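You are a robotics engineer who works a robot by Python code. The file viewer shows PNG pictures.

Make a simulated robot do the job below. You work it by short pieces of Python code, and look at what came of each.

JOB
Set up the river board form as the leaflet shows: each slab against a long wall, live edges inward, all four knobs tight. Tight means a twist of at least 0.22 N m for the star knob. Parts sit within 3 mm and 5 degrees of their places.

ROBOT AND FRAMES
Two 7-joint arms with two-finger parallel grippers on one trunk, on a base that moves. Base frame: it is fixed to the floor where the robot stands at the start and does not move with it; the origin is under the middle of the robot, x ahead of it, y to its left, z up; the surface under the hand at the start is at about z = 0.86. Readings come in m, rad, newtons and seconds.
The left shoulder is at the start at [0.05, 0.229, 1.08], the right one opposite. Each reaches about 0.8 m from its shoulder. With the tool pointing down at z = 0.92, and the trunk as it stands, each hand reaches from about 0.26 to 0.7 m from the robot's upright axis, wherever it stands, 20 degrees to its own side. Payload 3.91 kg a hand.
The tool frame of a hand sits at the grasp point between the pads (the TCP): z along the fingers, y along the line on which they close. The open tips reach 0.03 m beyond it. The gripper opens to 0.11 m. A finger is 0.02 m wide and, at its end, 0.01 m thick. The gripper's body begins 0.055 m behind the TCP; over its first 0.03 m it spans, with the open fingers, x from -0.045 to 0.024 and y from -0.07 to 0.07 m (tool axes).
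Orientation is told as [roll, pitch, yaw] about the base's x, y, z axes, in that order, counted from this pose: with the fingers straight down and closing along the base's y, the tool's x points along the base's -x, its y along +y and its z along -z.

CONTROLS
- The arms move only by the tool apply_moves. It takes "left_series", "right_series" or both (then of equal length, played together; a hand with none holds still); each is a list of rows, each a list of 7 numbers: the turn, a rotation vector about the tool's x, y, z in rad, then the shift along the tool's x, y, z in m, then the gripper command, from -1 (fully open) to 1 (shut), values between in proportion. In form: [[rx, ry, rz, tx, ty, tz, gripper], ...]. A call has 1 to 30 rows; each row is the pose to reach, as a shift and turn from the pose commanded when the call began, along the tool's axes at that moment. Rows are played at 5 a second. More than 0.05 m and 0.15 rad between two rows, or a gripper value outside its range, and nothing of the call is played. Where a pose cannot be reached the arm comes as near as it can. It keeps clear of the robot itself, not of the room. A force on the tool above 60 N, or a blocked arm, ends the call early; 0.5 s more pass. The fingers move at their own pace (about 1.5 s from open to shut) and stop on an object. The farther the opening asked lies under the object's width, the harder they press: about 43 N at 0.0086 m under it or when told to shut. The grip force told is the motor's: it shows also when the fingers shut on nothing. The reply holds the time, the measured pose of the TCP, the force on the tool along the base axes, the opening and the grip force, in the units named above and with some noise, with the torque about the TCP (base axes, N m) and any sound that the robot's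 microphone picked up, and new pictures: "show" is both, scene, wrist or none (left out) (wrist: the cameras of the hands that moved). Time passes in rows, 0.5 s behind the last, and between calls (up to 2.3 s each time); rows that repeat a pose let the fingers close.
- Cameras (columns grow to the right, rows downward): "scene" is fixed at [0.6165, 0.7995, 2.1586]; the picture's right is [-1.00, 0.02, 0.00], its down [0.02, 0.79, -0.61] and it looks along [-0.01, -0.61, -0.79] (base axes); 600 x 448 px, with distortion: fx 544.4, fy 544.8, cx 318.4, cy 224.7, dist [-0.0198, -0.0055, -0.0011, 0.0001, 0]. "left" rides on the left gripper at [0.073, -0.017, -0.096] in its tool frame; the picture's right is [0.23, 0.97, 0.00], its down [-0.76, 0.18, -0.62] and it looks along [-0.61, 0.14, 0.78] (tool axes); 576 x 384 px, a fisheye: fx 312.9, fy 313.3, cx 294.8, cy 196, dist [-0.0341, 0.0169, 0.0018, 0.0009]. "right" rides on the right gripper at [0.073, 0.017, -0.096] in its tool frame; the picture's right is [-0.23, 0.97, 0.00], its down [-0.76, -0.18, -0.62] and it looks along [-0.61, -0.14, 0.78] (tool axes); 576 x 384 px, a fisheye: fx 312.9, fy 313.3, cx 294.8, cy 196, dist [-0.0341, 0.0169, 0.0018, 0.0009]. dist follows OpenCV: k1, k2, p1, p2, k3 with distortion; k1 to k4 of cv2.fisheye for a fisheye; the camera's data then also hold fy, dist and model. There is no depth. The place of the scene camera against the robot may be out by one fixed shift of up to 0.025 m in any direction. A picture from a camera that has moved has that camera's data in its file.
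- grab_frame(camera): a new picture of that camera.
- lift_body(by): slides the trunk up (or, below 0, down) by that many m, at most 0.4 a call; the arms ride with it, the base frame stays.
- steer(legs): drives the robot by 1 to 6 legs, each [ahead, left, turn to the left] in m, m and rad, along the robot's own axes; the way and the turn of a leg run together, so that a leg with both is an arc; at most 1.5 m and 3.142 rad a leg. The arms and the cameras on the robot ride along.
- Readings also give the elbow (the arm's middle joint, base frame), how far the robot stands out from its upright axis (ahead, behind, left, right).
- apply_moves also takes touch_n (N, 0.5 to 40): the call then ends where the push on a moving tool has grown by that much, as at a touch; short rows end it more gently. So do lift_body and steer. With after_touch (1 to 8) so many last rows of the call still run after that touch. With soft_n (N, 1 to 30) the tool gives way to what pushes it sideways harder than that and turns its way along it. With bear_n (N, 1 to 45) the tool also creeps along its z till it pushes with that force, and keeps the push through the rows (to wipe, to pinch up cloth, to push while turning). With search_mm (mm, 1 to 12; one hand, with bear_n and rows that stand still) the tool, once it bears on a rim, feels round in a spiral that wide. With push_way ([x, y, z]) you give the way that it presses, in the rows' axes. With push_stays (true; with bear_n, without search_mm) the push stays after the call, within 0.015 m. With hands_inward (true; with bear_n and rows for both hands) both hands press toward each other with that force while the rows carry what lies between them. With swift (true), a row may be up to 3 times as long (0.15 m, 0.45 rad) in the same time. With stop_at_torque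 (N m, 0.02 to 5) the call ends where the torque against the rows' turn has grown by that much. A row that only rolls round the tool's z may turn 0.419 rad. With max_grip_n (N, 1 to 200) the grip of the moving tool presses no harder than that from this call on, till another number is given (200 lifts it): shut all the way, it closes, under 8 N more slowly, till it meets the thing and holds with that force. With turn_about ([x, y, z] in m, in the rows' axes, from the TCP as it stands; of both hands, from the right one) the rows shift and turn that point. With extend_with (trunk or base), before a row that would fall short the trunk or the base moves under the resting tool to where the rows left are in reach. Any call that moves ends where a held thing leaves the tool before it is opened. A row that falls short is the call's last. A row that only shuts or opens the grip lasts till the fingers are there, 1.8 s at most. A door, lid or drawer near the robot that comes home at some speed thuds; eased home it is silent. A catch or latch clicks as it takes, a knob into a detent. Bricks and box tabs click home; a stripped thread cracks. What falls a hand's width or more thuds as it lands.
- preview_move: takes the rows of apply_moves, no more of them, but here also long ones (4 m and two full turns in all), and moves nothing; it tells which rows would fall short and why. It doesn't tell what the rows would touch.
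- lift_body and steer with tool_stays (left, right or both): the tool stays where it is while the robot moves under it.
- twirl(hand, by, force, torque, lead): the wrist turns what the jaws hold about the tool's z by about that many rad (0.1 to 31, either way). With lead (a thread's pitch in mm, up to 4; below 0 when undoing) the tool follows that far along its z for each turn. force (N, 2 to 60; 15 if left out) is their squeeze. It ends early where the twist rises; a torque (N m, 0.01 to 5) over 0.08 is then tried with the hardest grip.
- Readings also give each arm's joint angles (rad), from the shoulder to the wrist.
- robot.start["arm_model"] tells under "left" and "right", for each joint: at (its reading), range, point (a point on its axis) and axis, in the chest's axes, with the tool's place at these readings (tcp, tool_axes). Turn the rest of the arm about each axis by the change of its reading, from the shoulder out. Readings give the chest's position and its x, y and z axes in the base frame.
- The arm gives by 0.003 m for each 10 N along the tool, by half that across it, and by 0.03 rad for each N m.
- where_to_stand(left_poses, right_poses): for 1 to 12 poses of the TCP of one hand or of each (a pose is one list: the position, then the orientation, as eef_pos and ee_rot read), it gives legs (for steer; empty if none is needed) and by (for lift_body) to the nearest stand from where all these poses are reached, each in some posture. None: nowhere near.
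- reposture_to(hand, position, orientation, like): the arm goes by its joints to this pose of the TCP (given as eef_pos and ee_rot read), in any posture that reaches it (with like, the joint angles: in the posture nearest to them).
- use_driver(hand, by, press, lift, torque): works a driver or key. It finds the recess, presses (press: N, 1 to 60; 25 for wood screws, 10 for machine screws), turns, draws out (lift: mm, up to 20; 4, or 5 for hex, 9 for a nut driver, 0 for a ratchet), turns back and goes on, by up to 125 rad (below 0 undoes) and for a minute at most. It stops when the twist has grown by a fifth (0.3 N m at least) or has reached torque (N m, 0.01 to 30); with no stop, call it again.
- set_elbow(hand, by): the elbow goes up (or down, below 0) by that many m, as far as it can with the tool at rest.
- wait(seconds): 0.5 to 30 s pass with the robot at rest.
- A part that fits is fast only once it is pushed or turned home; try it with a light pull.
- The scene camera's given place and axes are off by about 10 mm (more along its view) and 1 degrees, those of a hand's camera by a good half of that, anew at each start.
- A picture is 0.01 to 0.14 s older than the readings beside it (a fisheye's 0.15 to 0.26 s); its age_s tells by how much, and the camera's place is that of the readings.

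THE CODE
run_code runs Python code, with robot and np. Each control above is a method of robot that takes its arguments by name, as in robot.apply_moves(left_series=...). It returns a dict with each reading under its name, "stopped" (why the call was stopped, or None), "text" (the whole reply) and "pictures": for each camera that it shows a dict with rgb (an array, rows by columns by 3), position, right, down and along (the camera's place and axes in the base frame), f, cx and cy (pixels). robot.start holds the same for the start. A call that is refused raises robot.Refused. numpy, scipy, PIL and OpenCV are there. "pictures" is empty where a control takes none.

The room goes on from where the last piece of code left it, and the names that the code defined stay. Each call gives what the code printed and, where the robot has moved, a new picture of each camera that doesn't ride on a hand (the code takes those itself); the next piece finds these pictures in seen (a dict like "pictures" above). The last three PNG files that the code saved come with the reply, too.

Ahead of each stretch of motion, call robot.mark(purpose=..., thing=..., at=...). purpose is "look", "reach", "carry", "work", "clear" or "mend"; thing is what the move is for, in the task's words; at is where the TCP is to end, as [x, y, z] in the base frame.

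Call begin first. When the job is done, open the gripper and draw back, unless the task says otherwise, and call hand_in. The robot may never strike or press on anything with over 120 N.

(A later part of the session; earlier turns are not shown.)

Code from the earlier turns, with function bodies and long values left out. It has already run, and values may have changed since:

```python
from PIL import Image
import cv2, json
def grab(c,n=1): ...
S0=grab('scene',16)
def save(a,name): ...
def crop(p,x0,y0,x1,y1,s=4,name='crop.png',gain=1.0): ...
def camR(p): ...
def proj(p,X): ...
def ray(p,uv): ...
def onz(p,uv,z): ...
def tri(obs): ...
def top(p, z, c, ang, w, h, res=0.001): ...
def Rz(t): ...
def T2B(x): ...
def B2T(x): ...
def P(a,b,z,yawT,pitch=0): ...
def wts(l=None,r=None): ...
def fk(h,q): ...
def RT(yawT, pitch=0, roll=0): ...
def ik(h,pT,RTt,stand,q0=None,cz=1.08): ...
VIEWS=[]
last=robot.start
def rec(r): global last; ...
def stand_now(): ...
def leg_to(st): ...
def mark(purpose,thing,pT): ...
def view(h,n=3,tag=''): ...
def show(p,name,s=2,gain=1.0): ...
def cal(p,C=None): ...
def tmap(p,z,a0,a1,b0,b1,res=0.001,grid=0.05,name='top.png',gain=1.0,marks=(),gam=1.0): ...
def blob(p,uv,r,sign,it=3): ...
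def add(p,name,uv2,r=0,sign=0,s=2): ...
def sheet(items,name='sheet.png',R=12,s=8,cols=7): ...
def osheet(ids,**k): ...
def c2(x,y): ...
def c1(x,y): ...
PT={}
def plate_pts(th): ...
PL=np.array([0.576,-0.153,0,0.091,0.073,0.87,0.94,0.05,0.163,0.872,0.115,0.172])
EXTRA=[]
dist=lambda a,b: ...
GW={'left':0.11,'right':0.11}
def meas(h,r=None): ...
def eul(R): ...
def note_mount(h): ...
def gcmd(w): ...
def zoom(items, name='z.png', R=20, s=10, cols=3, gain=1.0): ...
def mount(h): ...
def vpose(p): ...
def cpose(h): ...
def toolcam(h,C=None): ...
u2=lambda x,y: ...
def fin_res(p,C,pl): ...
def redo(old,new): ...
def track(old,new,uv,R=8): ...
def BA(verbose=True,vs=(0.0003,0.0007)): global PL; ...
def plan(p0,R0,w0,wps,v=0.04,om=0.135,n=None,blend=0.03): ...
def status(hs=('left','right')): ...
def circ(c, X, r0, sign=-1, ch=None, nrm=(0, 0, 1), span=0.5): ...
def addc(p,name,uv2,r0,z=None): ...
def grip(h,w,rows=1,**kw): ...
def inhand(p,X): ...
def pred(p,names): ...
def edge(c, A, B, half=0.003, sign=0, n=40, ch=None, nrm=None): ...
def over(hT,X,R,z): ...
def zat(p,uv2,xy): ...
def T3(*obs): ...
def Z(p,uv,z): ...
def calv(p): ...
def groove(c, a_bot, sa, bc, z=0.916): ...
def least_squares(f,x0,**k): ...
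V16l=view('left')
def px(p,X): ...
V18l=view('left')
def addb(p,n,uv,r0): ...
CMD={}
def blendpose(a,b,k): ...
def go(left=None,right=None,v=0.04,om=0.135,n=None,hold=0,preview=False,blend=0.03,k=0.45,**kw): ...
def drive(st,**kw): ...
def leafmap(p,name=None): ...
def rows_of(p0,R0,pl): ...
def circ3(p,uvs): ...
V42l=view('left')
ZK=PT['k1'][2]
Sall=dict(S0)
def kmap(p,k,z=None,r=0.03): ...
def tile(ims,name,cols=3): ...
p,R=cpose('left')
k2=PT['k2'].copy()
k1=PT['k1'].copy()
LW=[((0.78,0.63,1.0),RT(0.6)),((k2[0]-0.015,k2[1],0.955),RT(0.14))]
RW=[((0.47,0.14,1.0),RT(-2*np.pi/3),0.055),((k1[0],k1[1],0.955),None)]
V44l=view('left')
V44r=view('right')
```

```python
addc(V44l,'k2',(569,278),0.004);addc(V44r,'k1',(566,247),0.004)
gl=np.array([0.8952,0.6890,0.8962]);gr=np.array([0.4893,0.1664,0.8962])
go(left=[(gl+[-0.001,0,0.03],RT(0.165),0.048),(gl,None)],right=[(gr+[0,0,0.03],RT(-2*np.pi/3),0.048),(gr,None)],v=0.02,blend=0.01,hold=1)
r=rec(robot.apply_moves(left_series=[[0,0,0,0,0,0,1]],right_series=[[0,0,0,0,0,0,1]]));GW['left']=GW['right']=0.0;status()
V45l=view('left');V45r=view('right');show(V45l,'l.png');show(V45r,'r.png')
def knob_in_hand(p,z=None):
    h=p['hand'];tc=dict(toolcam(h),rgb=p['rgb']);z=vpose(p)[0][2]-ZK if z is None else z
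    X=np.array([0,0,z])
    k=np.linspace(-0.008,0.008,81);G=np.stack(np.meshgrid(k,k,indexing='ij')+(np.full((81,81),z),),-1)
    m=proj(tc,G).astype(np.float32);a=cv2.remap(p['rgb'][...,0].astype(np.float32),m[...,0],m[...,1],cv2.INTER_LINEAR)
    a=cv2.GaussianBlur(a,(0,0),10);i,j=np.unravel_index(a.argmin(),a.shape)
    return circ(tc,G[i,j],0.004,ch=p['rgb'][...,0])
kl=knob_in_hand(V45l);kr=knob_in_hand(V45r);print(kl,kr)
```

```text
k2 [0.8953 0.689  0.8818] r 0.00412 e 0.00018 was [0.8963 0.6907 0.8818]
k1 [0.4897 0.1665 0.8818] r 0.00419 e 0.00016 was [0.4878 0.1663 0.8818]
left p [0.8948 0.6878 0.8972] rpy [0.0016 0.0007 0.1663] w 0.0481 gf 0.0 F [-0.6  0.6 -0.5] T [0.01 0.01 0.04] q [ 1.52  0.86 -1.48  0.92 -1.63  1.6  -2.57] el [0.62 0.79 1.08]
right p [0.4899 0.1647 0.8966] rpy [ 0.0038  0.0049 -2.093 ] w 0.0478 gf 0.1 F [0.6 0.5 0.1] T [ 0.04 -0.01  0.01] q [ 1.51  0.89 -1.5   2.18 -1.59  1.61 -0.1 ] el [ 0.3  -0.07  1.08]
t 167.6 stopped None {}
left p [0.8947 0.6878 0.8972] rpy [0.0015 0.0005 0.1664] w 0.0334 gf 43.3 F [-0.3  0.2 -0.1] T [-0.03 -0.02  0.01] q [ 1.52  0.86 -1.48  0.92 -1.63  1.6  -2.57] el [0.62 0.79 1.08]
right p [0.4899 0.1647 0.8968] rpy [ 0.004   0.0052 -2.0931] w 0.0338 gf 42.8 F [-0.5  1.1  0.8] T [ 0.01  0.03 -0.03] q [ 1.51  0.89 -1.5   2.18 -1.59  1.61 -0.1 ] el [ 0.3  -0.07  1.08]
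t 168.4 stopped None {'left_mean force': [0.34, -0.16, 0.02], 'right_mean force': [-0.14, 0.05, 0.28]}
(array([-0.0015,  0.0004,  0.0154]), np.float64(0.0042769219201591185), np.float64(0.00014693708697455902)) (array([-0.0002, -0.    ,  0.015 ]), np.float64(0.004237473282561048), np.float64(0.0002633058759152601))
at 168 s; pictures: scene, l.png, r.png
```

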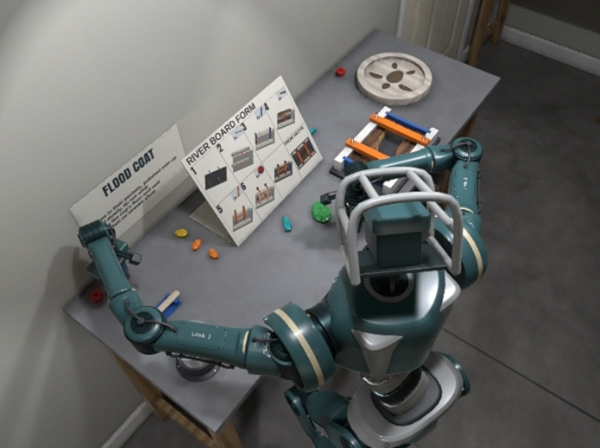

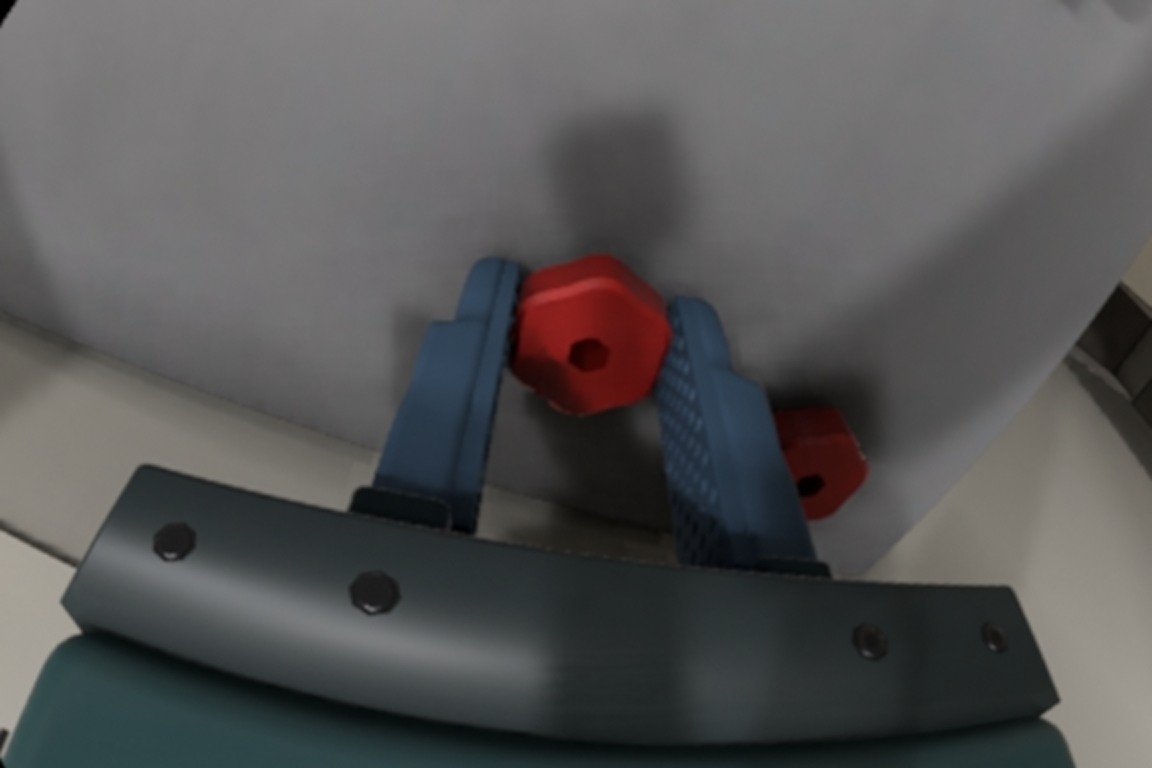

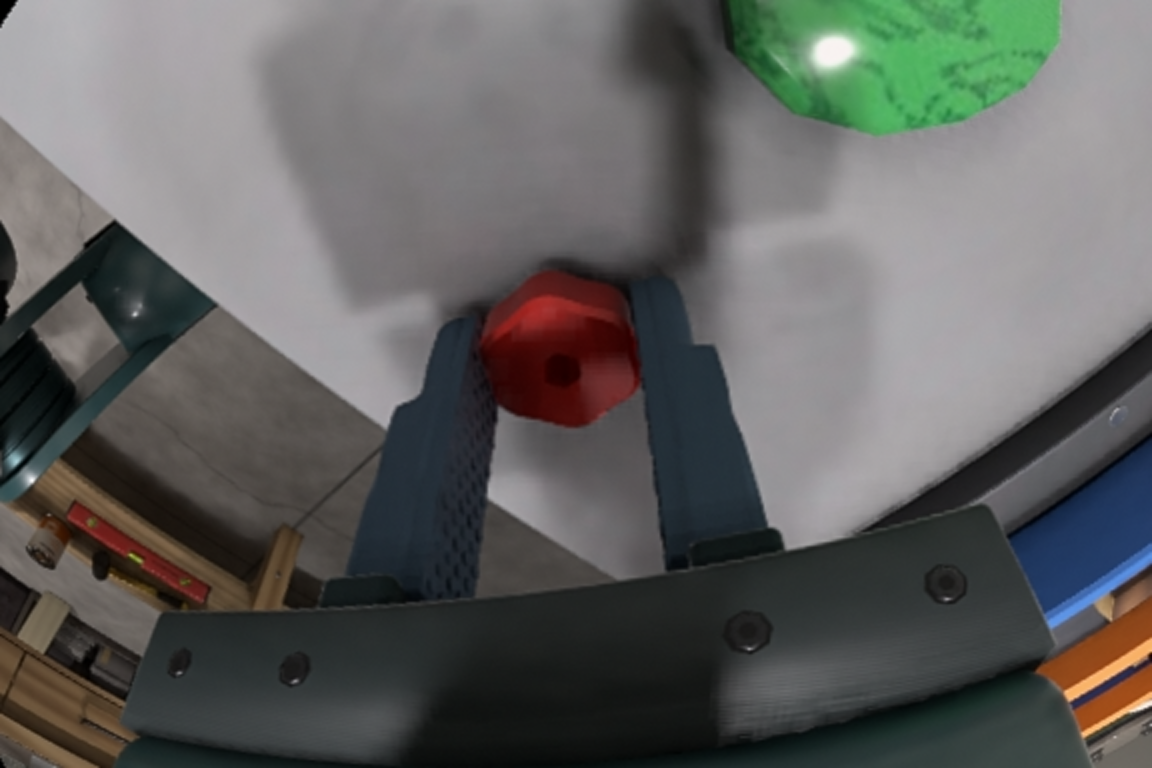

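```python
KH={'left':kl[0].copy(),'right':kr[0].copy()}
mark('carry','star knobs',[PT['tRN'][0],PT['tRN'][1],0.987])
pl,Rl=CMD['left'];pr,Rr=CMD['right']
go(left=[(pl+[-0.003,0,0.04],None,None,0.025),((0.80,0.65,1.0),RT(0.55)),((0.66,0.52,1.02),RT(1.3))],right=[(pr+[0,0,0.05],None,None,0.025),((0.47,0.17,1.015),None)],om=0.143)
drive((0.165,0.0,-0.12))
```

```text
left p [0.6598 0.5206 1.0201] rpy [-0.0026  0.0034  1.2987] w 0.0334 gf 42.2 F [-0.2 -0.3 -0.4] T [ 0.03 -0.02 -0.03] q [ 1.78  0.92 -1.42  1.96 -1.33  1.81 -0.42] el [0.6  0.81 1.13]
right p [0.469  0.1701 1.0146] rpy [ 0.0024  0.0022 -2.0935] w 0.0338 gf 43.0 F [0.  0.5 0. ] T [-0.   -0.03  0.01] q [ 1.74  0.88 -1.32  2.18 -1.26  1.81 -0.05] el [ 0.3  -0.06  1.13]
t 171.3 stopped None {}
[ 0.1635  0.0112 -0.122 ]
left p [0.5898 0.1743 1.0205] rpy [-0.002   0.0019  1.5219] w 0.0334 gf 43.3 F [ 0.2 -1.2 -1.6] T [-0.01 -0.01  0.  ] q [ 1.78  0.92 -1.42  1.96 -1.33  1.81 -0.42] el [0.47 0.43 1.13]
right p [ 0.4832 -0.2098  1.0148] rpy [ 0.004   0.0016 -1.8678] w 0.0338 gf 42.6 F [ 1.   0.3 -1.1] T [-0.02 -0.03  0.03] q [ 1.74  0.88 -1.32  2.18 -1.27  1.81 -0.05] el [ 0.36 -0.48  1.13]
t 175.8 stopped None {}
at 176 s; pictures: scene
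```

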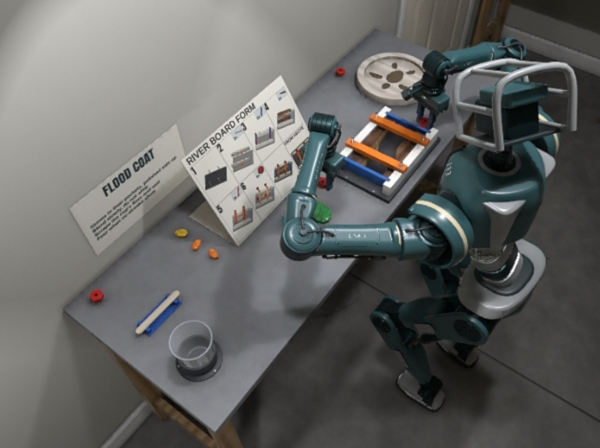

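```python
Rk=RT(-1.87);tk=over(KH['right'],PT['tRN'],Rk,1.0)
go(right=[(tk,Rk)],v=0.01,hold=2)
V46r=view('right');show(V46r,'r.png');p,R=cpose('right');print('err',tk-p,knob_in_hand(V46r,KH['right'][2]))
print(pred(V46r,['tRN','tRF','sRN','sRF']),px(V46r,PT['tRN']-[0,0,0.0175]))
```

```text
right p [ 0.4717 -0.2039  0.9986] rpy [ 0.0034  0.0025 -1.8686] w 0.0338 gf 42.8 F [-0.8 -0.5  0.3] T [ 0.02  0.03 -0.02] q [ 1.71  0.89 -1.34  2.24 -1.29  1.78 -0.01] el [ 0.36 -0.48  1.12]
t 177.0 stopped None {'left_mean force': [-0.17, -0.12, -0.09], 'right_mean force': [0.23, -0.08, -0.37]}
err [ 0.0002 -0.0005  0.0014] (array([-0.0001, -0.0002,  0.015 ]), np.float64(0.004301504868215007), np.float64(0.00011854204940655084))
{'tRN': array([564.9, 293.2]), 'tRF': array([1108.9,   51.2]), 'sRN': array([750.2, 325.6]), 'sRF': array([952.4, 232.7])} [565.7 263.2]
at 177 s; pictures: scene, r.png
```

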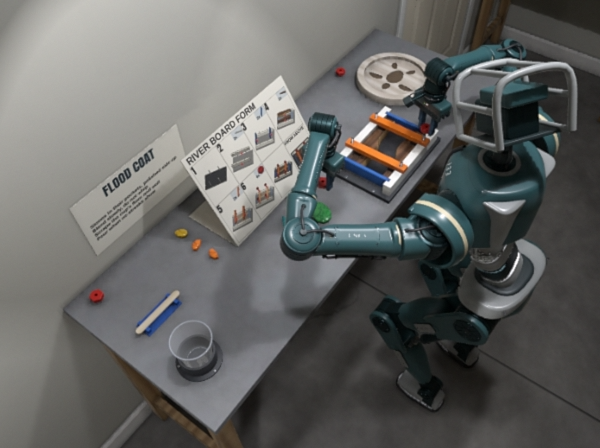

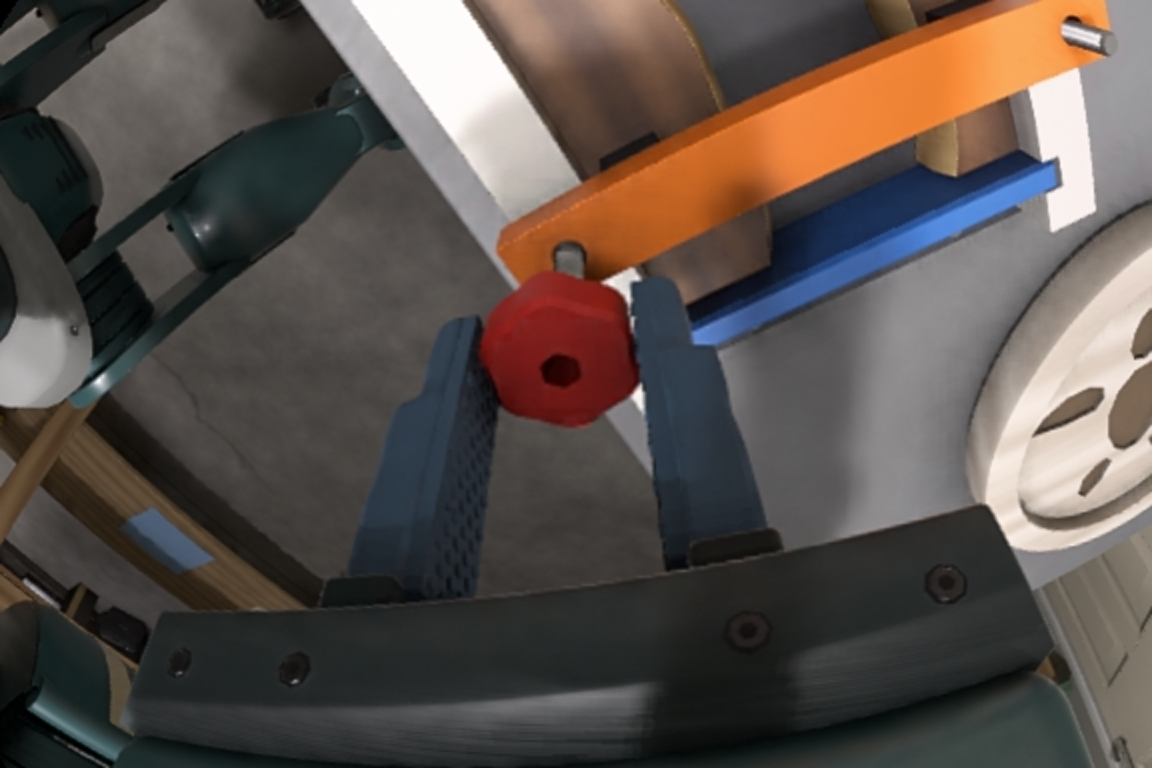

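```python
zoom([(V46r,(569,262)),(V46r,(1090,36))],R=20,s=14,gain=1.3)
print(Z(V46r,(569.5,257),0.9315),PT['tRN'],Z(V46r,(1108,44),PL[6]),Z(V46r,(1070,29),0.9315),PT['tRF'])
r=rec(robot.wait(seconds=0.5));V47r=view('right');status(['right'])
print(pred(V47r,['tRN','tRF']),px(V47r,PT['tRN']-[0,0,0.0175]))
zoom([(V47r,(569,262)),(V47r,(1090,36))],R=20,s=14,gain=1.3,name='z2.png')
```

```text
[ 0.4738 -0.2034  0.9315] [ 0.4718 -0.2046  0.9489] [ 0.6474 -0.2024  0.9489] [ 0.6476 -0.2013  0.9315] [ 0.6473 -0.2046  0.9489]
right p [ 0.4717 -0.2038  0.9988] rpy [ 0.0033  0.0026 -1.8683] w 0.0338 gf 42.5 F [-0.2  0.1 -0.2] T [-0.   -0.03 -0.01] q [ 1.71  0.89 -1.34  2.23 -1.29  1.78 -0.01] el [ 0.36 -0.48  1.12]
t 177.5 stopped None {'left_mean force': [0.03, -0.01, -0.21], 'right_mean force': [-0.29, 0.29, -0.3]}
{'tRN': array([565.2, 293. ]), 'tRF': array([1108.7,   51.5])} [566.  263.1]
at 178 s; pictures: scene, z.png, z2.png
```

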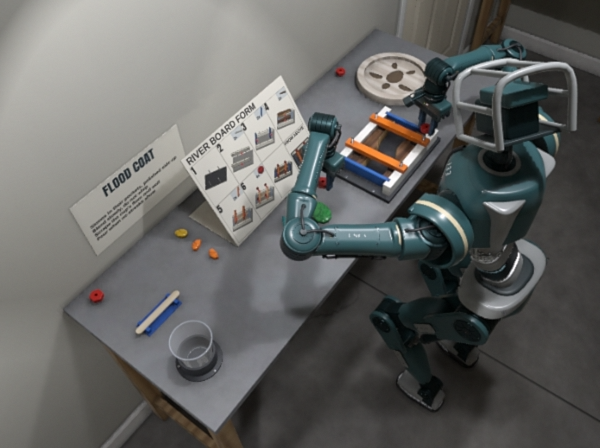

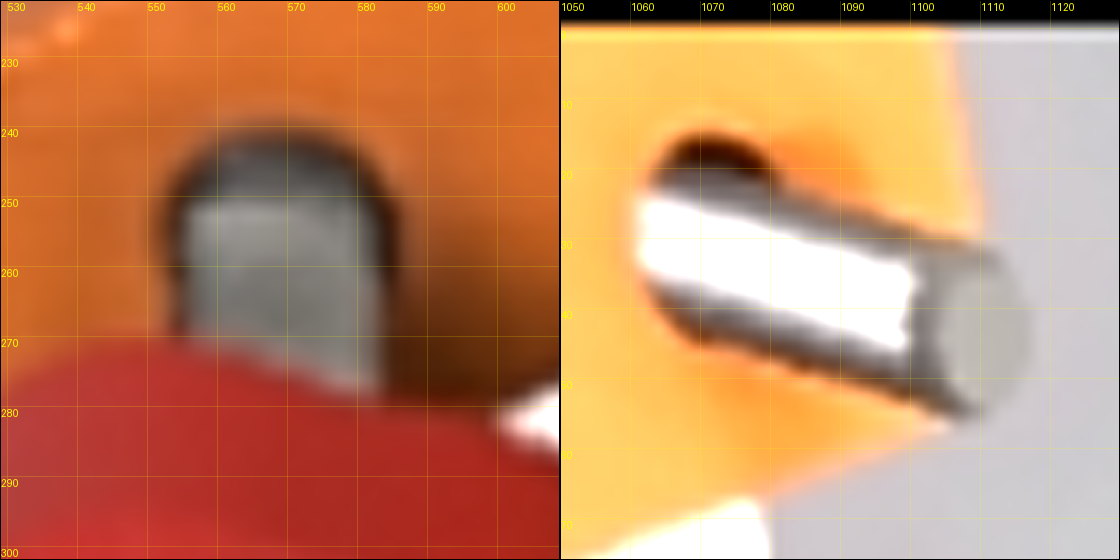

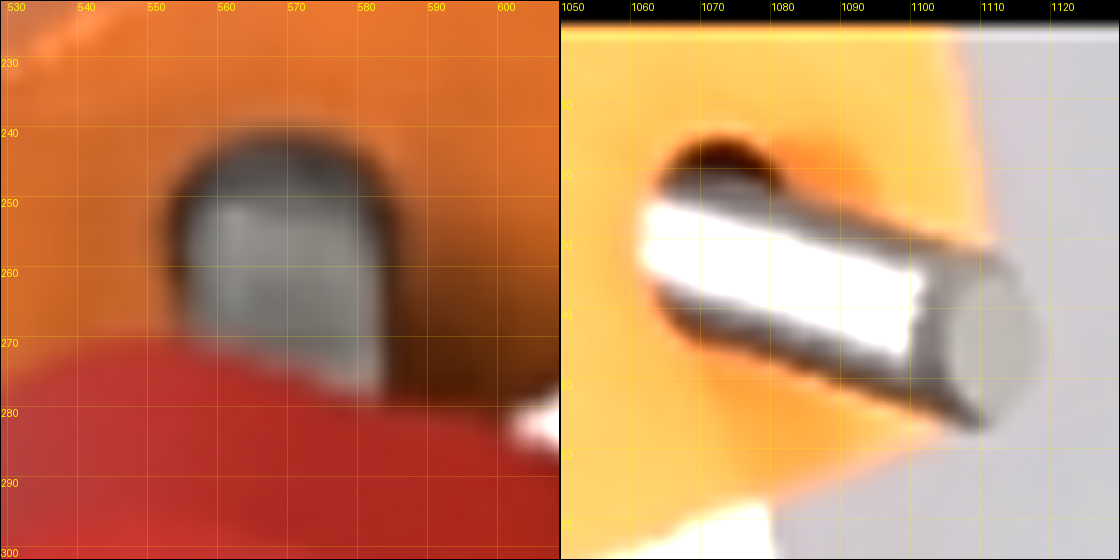

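```python
st=Z(V47r,(569,256),0.9315);print(st,Z(V47r,(1111.5,44.5),PL[6]))
tk=over(KH['right'],[0.4736,-0.2030,0],Rk,0.99)
CMD['right']=blendpose(CMD['right'],cpose('right'),0.5)
go(right=[(tk+[0,0,0.001],Rk,None,0.004),(tk-[0,0,0.016],Rk,None,0.002)],v=0.002,blend=0,touch_n=3)
V48r=view('right');show(V48r,'r.png');print(knob_in_hand(V48r,KH['right'][2]))
```

```text
[ 0.4737 -0.203   0.9315] [ 0.649  -0.2028  0.9489]
right p [ 0.4739 -0.2064  0.9728] rpy [-0.0036 -0.0068 -1.8673] w 0.0338 gf 42.8 F [-1.5 -1.7  0.2] T [-0.08  0.03 -0.02] q [ 1.66  0.89 -1.37  2.25 -1.36  1.75 -0.01] el [ 0.37 -0.48  1.11]
t 180.4 stopped None {}
(array([-0.0002, -0.0001,  0.015 ]), np.float64(0.004297732047280805), np.float64(0.00014335117378071793))
at 180 s; pictures: scene, r.png
```

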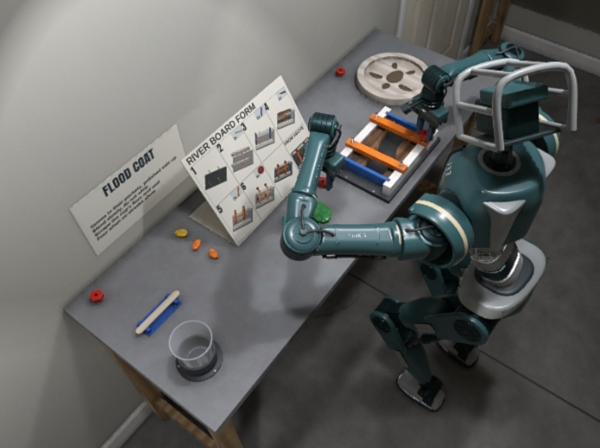

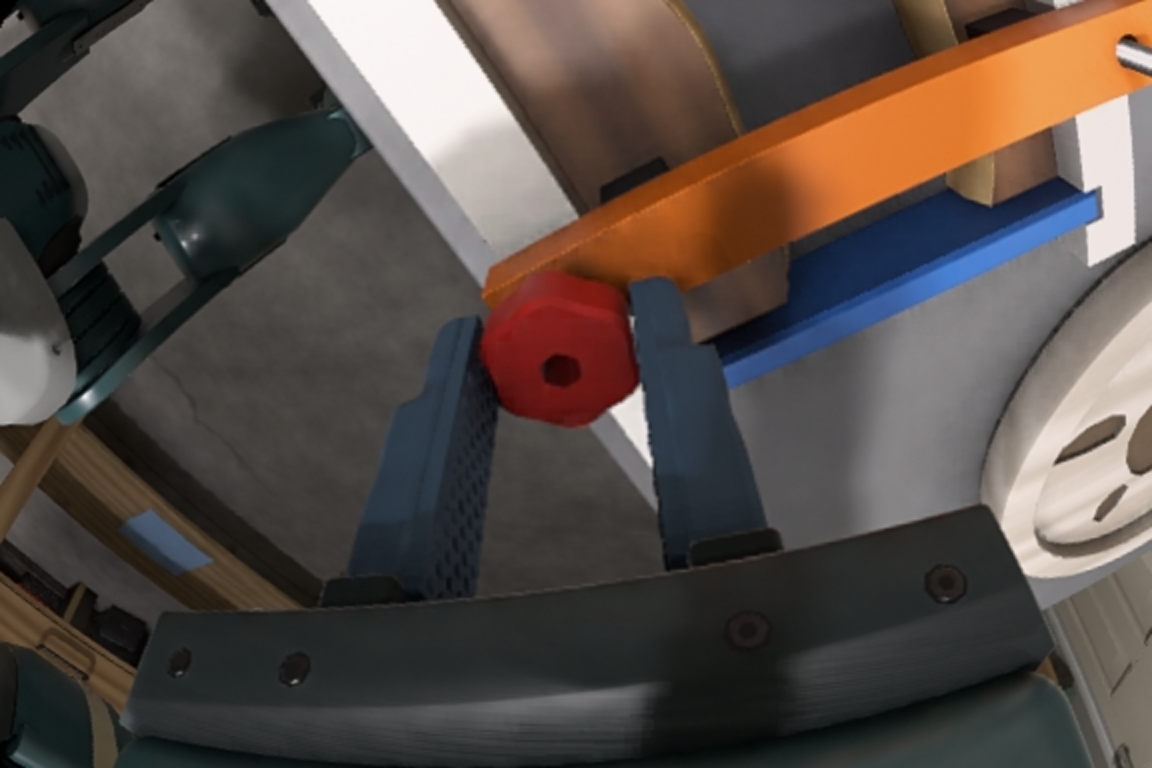

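```python
def nudge(h,d,n=4,g=None,**kw):
    p,R=cpose(h);dl=R.T@np.array(d,float);gc=gcmd(GW[h]) if g is None else gcmd(g)
    if g is not None: GW[h]=g
    r=rec(robot.apply_moves(**{h+'_series':[[0,0,0,*(dl*(i+1)/n).tolist(),gc] for i in range(n)]},**kw));CMD.pop(h,None);status([h]);return r
nudge('right',[-0.0005,-0.0005,-0.006],n=6,touch_n=3)
V49r=view('right');S10=view('scene',8);V49l=view('left');show(V49r,'r.png');crop(S10,395,90,455,150,14,'c1.png',1.2)
```

```text
right p [ 0.4729 -0.2058  0.9734] rpy [-0.0017 -0.0056 -1.8689] w 0.0338 gf 43.0 F [-0.6 -0.4  0.2] T [-0.02 -0.01  0.04] q [ 1.66  0.89 -1.37  2.25 -1.36  1.75 -0.01] el [ 0.37 -0.48  1.11]
t 181.7 stopped stopped in row 4 (right hand): the force on the tool changed by as much as was asked; the commanded pose now lies on the row's line, as far along as the tool got {'stopped in row 4 (right hand)': "the force on the tool changed by as much as was asked; the commanded pose now lies on the row's line, as far along as the tool got"}
at 182 s; pictures: scene, r.png, c1.png
```

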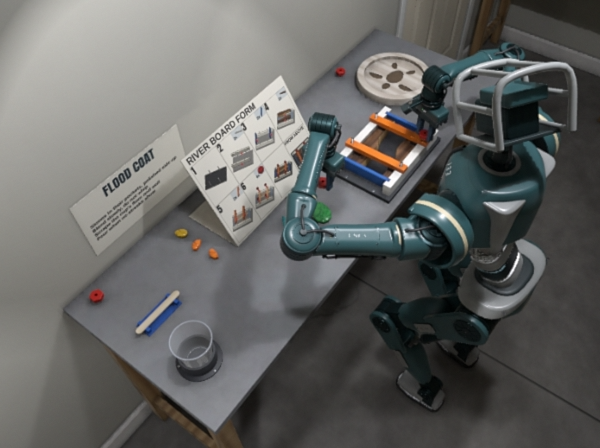

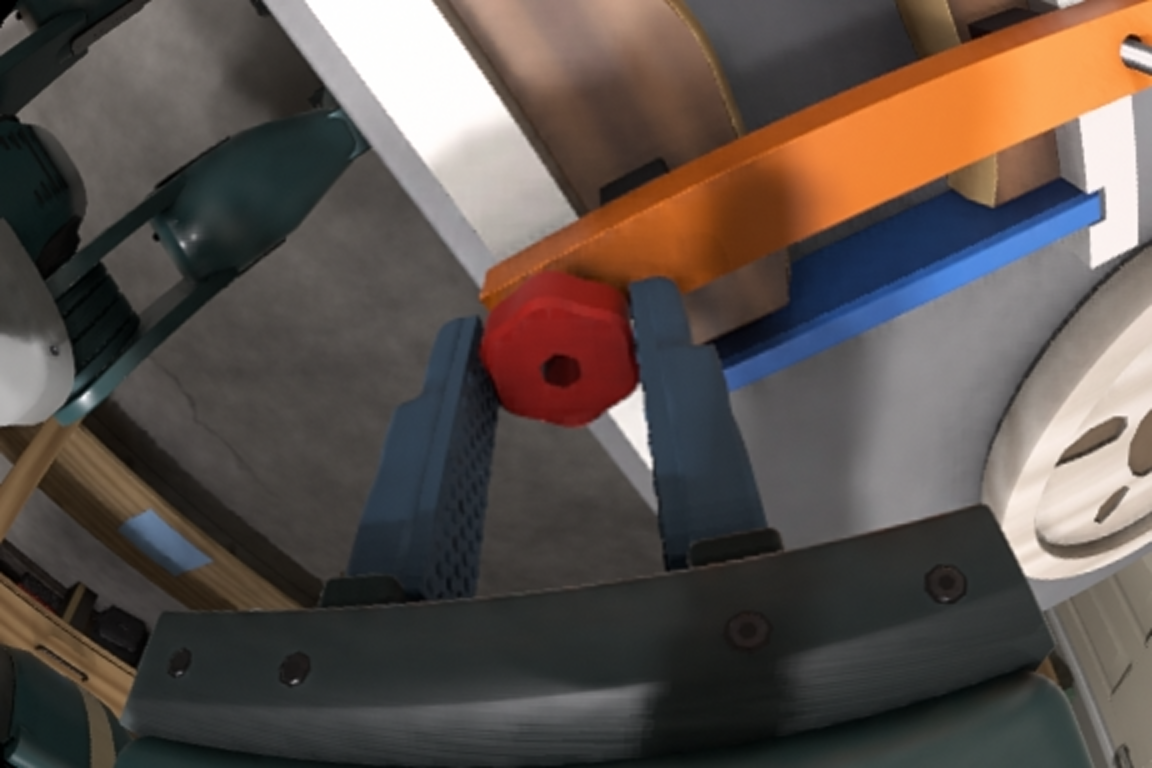

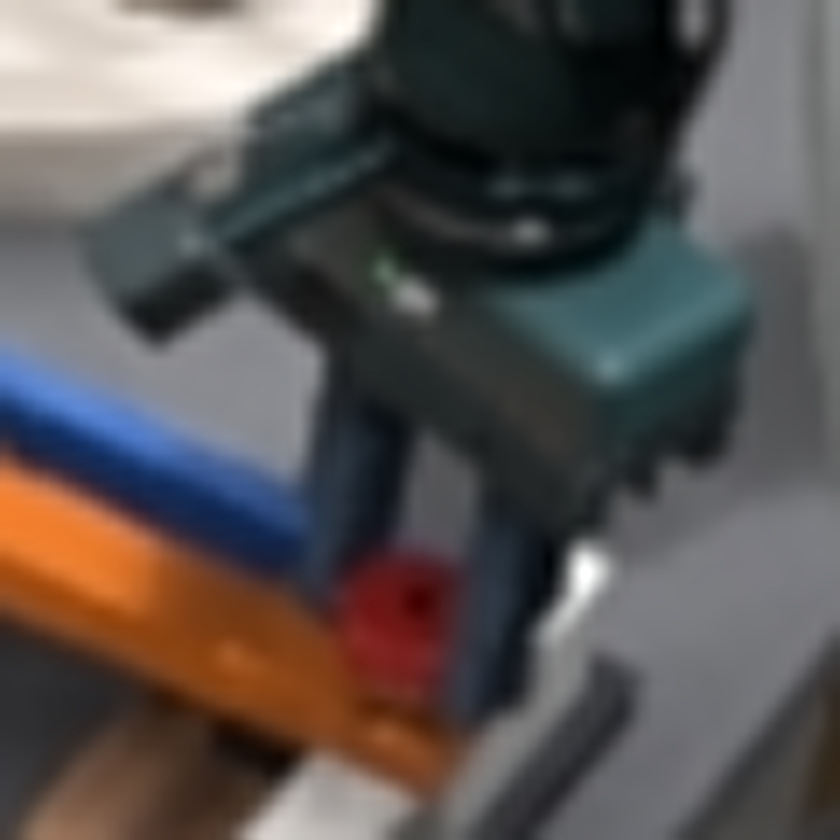

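```python
mark('work','star knob',[PT['tRN'][0],PT['tRN'][1],0.9685])
def twirl(h,by,**kw):
    r=rec(robot.twirl(hand=h,by=by,**kw));CMD.pop(h,None);GW[h]=last[h+'_gripper_width'];status([h]);return r
r=twirl('right',6.3,force=15,torque=0.32,lead=1.25);print(r['text'])
V50r=view('right');show(V50r,'r.png')
```

```text
right p [ 0.4729 -0.2049  0.9727] rpy [-0.0063 -0.001  -1.8901] w 0.052 gf 0.0 F [-0.5 -0.2  0.1] T [ 0.01 -0.01  0.  ] q [ 1.42  0.84 -1.11  2.25 -1.42  1.91  0.04] el [ 0.38 -0.47  1.06]
t 209.1 stopped None {'left_mean force': [-0.16, -0.18, 0.04], 'right_mean force': [0.22, -0.11, 0.08], 'fingers rolled': 6.301, 'strokes': 4}
t: 209.1
left_eef_pos: [0.579, -0.2143, 1.0192]
left_ee_rot: [-0.001, 0.004, 0.882]
left_force: [-0.2, -0.1, -0.2]
left_mean force: [-0.16, -0.18, 0.04]
left_ft_torque: [-0.02, -0.01, 0.0]
left_gripper_width: 0.0334
left_gripper_force: 43.2
left_joint angles: [1.782, 0.922, -1.415, 1.957, -1.325, 1.815, -0.422]
left_elbow: [0.636, 0.0701, 1.1321]
right_eef_pos: [0.2562, -0.4471, 0.973]
right_ee_rot: [-0.009, -0.003, -2.53]
right_force: [-0.5, 0.1, 0.1]
right_mean force: [0.22, -0.11, 0.08]
right_ft_torque: [0.0, -0.01, 0.0]
right_gripper_width: 0.052
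right_gripper_force: 0.0
right_joint angles: [1.419, 0.84, -1.108, 2.25, -1.421, 1.906, 0.038]
right_elbow: [0.0185, -0.6027, 1.0587]
trunk travel left (down, up): [-0.306, 0.197]
robot x, y, heading: [0.1376, -0.089, -0.763]
stands out: [0.461, 0.295, 0.528, 0.516]
chest position: [0.1362, -0.093, 1.0843]
chest axes: [[0.7223, -0.6916, 0.0], [0.6916, 0.7223, 0.0], [0.0, 0.0, 1.0]]
fingers rolled: 6.301
strokes: 4
at 209 s; pictures: scene, r.png
```

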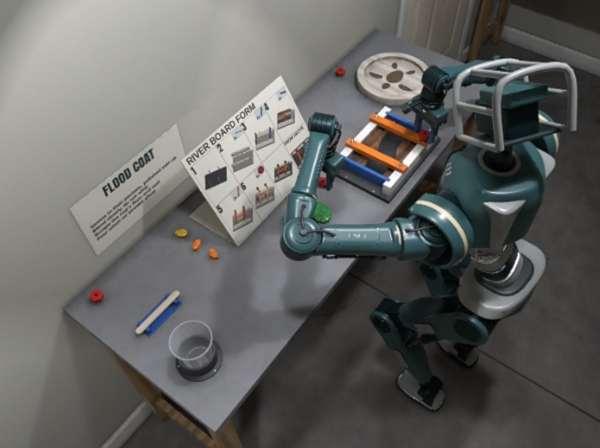

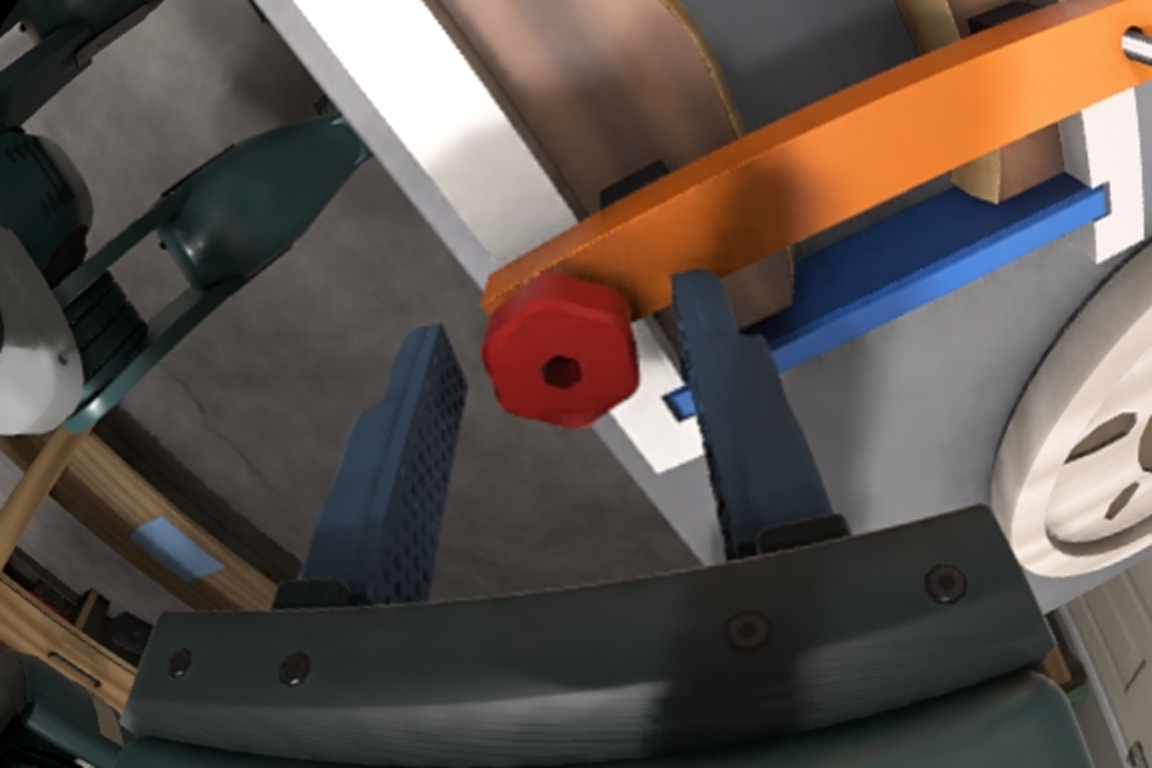

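```python
print(knob_in_hand(V50r,0.015))
r=twirl('right',31,force=15,torque=0.32,lead=1.25)
V51r=view('right');show(V51r,'r.png');print(knob_in_hand(V51r,0.015))
```

```text
(array([-0.0006, -0.0001,  0.015 ]), np.float64(0.004287026194387088), np.float64(0.00015151558293615637))
right p [ 0.4735 -0.2046  0.9683] rpy [-0.0022 -0.0084  1.7657] w 0.052 gf 0.0 F [-0.9 -0.   0.3] T [0.02 0.01 0.01] q [ 1.35  0.83 -1.05  2.26 -1.45  1.93  2.67] el [ 0.38 -0.47  1.05]
t 273.3 stopped None {'left_mean force': [0.01, -0.04, -0.2], 'right_mean force': [-0.13, 0.1, 0.09], 'fingers rolled': 18.326, 'strokes': 7}
(array([-0.0004, -0.    ,  0.015 ]), np.float64(0.00428924488022863), np.float64(0.0002092010221752603))
at 273 s; pictures: scene, r.png
```

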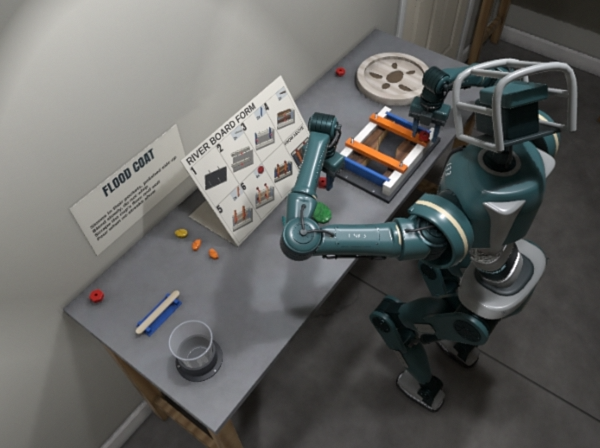

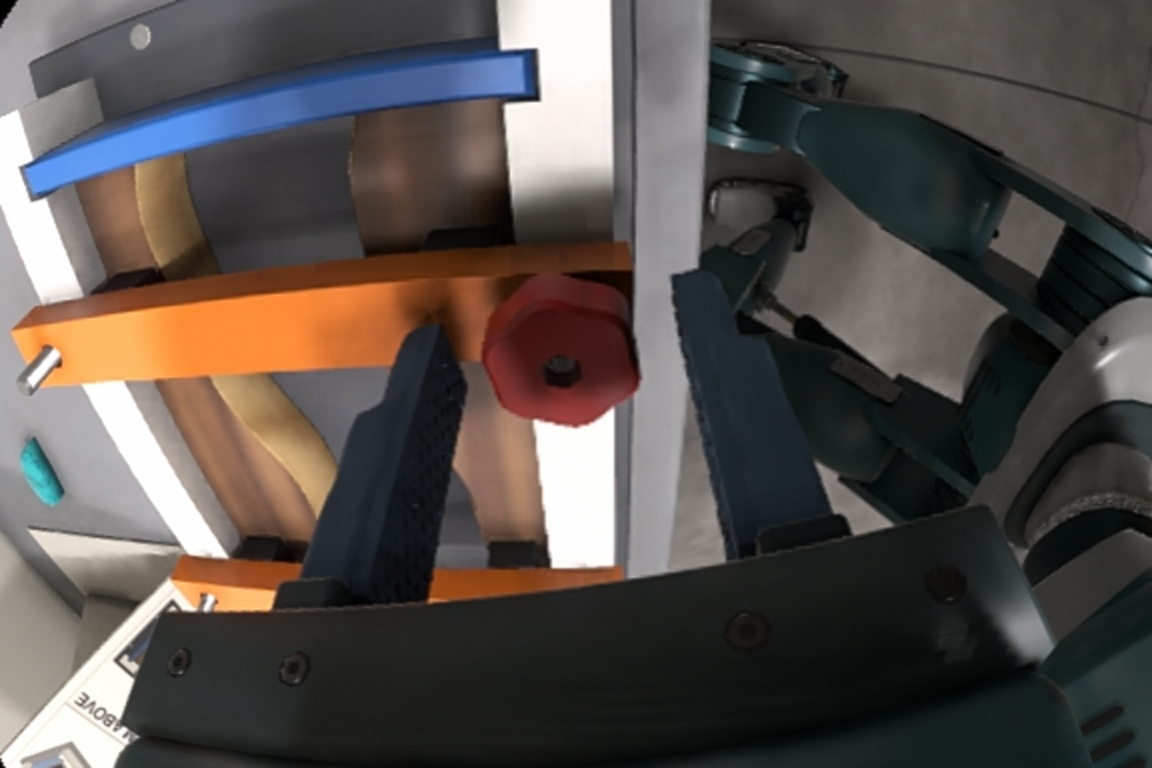

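```python
print(r['text']);print([k for k in r])
```

```text
t: 273.3
left_eef_pos: [0.579, -0.2142, 1.0192]
left_ee_rot: [-0.001, 0.004, 0.882]
left_force: [-1.0, 0.3, 0.0]
left_mean force: [0.01, -0.04, -0.2]
left_ft_torque: [0.01, -0.01, -0.01]
left_gripper_width: 0.0334
left_gripper_force: 42.9
left_joint angles: [1.782, 0.922, -1.415, 1.957, -1.325, 1.815, -0.422]
left_elbow: [0.636, 0.0701, 1.1321]
right_eef_pos: [0.2559, -0.447, 0.9684]
right_ee_rot: [0.0, -0.008, 1.126]
right_force: [-0.7, 0.5, 0.3]
right_mean force: [-0.13, 0.1, 0.09]
right_ft_torque: [0.02, 0.0, 0.01]
right_gripper_width: 0.052
right_gripper_force: 0.0
right_joint angles: [1.353, 0.831, -1.047, 2.26, -1.452, 1.934, 2.667]
right_elbow: [0.0234, -0.6007, 1.0493]
trunk travel left (down, up): [-0.306, 0.197]
robot x, y, heading: [0.1376, -0.089, -0.763]
stands out: [0.461, 0.295, 0.528, 0.515]
chest position: [0.1362, -0.093, 1.0843]
chest axes: [[0.7223, -0.6916, 0.0], [0.6916, 0.7223, 0.0], [0.0, 0.0, 1.0]]
fingers rolled: 18.326
strokes: 7
['stopped', 'text', 't', 'left_eef_pos', 'left_ee_rot', 'left_force', 'left_mean force', 'left_ft_torque', 'left_gripper_width', 'left_gripper_force', 'left_joint angles', 'left_elbow', 'right_eef_pos', 'right_ee_rot', 'right_force', 'right_mean force', 'right_ft_torque', 'right_gripper_width', 'right_gripper_force', 'right_joint angles', 'right_elbow', 'trunk travel left (down, up)', 'robot x, y, heading', 'stands out', 'chest position', 'chest axes', 'fingers rolled', 'strokes', 'pictures']
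at 273 s; pictures: none, as the robot has not moved
```

```python
r=twirl('right',12,force=15,torque=0.32,lead=1.25);print(r['text'][-400:])
V52r=view('right');show(V52r,'r.png');print(knob_in_hand(V52r,0.015))
```

```text
right p [ 0.4738 -0.2043  0.9693] rpy [ 0.0013  0.014  -2.1561] w 0.0529 gf 0.0 F [-0.7 -0.7  0.5] T [0.04 0.01 0.  ] q [ 1.26  0.79 -0.94  2.26 -1.49  2.01  0.31] el [ 0.38 -0.46  1.03]
t 310.7 stopped the twist at the wrist rose to the torque asked for {'left_mean force': [-0.21, 0.04, -0.48], 'right_mean force': [-0.02, 0.19, 0.39], 'fingers rolled': 4.904, 'strokes': 4}
7, 2.007, 0.314]
right_elbow: [0.0306, -0.5992, 1.0273]
trunk travel left (down, up): [-0.306, 0.197]
robot x, y, heading: [0.1376, -0.089, -0.763]
stands out: [0.461, 0.295, 0.528, 0.508]
chest position: [0.1362, -0.093, 1.0843]
chest axes: [[0.7223, -0.6916, 0.0], [0.6916, 0.7223, 0.0], [0.0, 0.0, 1.0]]
fingers rolled: 4.904
strokes: 4
stopped: the twist at the wrist rose to the torque asked for
(array([-0.0007, -0.    ,  0.015 ]), np.float64(0.004298656084163481), np.float64(0.00017106380285969493))
at 311 s; pictures: scene, r.png
```

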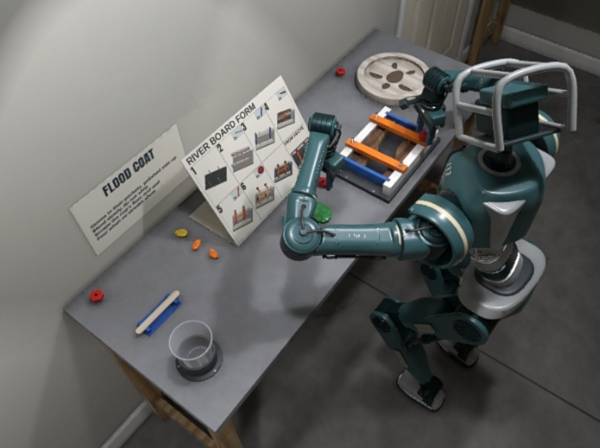

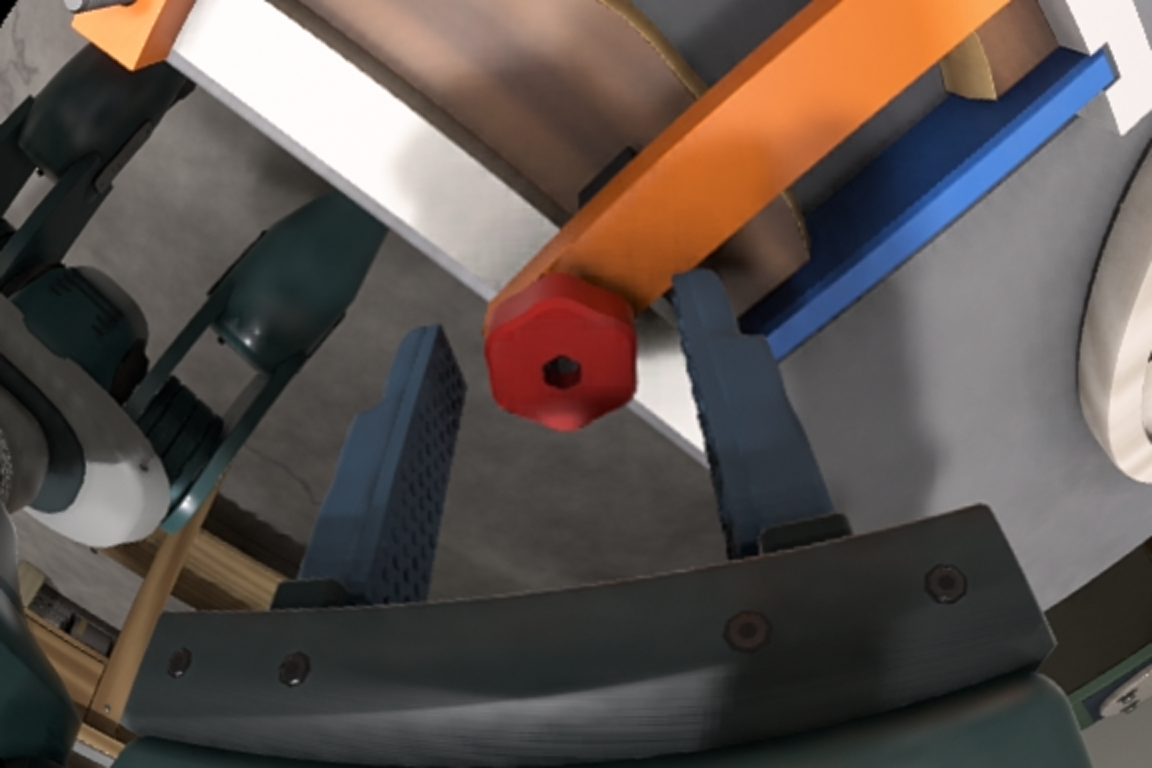

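```python
pr,Rr=cpose('right');pl,Rl=cpose('left')
Rk=RT(1.6);tk=over(KH['left'],PT['tLF'],Rk,1.001)
mark('carry','star knob',[tk[0],tk[1],0.974])
LW=[((0.62,0.03,1.018),Rk),(tk+[0,0.01,0.006],None,None,0.03),(tk,None,None,0.008)]
RW=[(pr+[0,0,0.04],RT(eul(Rr)[2]),None,0.02),((0.44,-0.38,1.02),RT(-1.3))]
go(left=LW,right=RW,preview=True,hold=2)
go(left=LW,right=RW,hold=2)
V53l=view('left');show(V53l,'l.png');p,R=cpose('left');print('err',tk-p,knob_in_hand(V53l,KH['left'][2]))
u=px(V53l,PT['tLF']-[0,0,0.0175]);print(u);zoom([(V53l,u)],R=20,s=14,gain=1.3)
```

```text
11 every row is in reach
left p [ 0.6491 -0.0655  1.0009] rpy [-0.0005  0.0025  1.6017] w 0.0334 gf 43.2 F [-0.1  0.5 -0.6] T [-0.   -0.01  0.  ] q [ 1.76  0.14 -1.51  1.28 -1.41  1.7  -0.26] el [0.55 0.21 1.15]
right p [ 0.4398 -0.3804  1.0199] rpy [ 0.0028  0.0035 -1.3013] w 0.0529 gf 0.1 F [-1.   0.3 -0.7] T [-0.02 -0.03  0.  ] q [ 1.53  1.43 -1.08  2.17 -1.31  1.94 -1.18] el [ 0.21 -0.54  1.09]
t 313.4 stopped None {'left_mean force': [0.01, 0.24, -0.22], 'right_mean force': [0.11, -0.14, -0.19]}
err [-0.0015 -0.0003  0.0001] (array([-0.0016,  0.0003,  0.0154]), np.float64(0.00422066428496312), np.float64(0.0001721225896868849))
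[593.9 248. ]
at 313 s; pictures: scene, l.png, z.png
```

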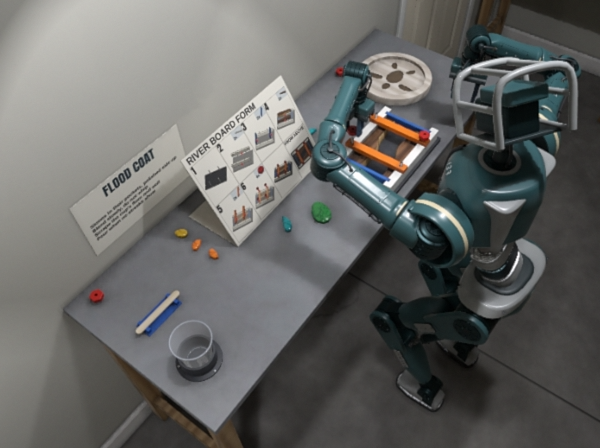

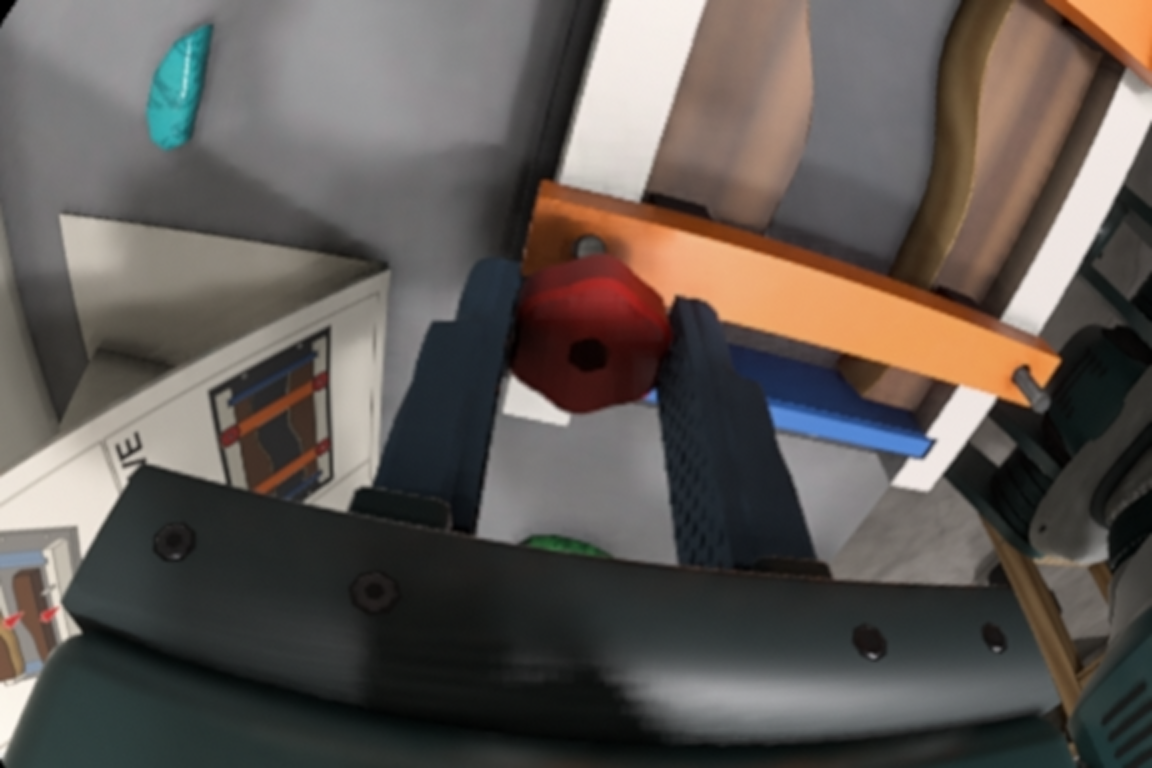

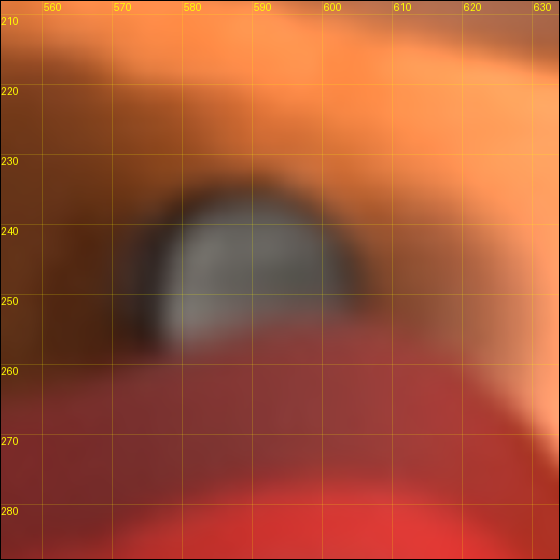

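```python
st=Z(V53l,(591,248.5),0.9315);print(st)
tk=over(KH['left'],[0.6478,-0.0643,0],Rk,0.99)
go(left=[(tk+[0,0,0.001],Rk,None,0.004),(tk-[0,0,0.021],Rk,None,0.0025)],v=0.0025,blend=0,touch_n=3.5)
V54l=view('left');show(V54l,'l.png');print(knob_in_hand(V54l,KH['left'][2]))
```

```text
[ 0.6481 -0.0641  0.9315]
left p [ 0.6474 -0.0652  0.9728] rpy [ 0.0049 -0.0022  1.6026] w 0.0334 gf 42.7 F [-2.4  2.7 -1.6] T [0.06 0.04 0.03] q [ 1.71  0.15 -1.54  1.32 -1.44  1.66 -0.24] el [0.55 0.22 1.13]
t 316.4 stopped stopped in row 13 (left hand): the force on the tool changed by as much as was asked; the commanded pose now lies on the row's line, as far along as the tool got {'stopped in row 13 (left hand)': "the force on the tool changed by as much as was asked; the commanded pose now lies on the row's line, as far along as the tool got"}
(array([-0.0016,  0.0001,  0.0154]), np.float64(0.0041636524385594694), np.float64(0.00024075062049305323))
at 316 s; pictures: scene, l.png
```

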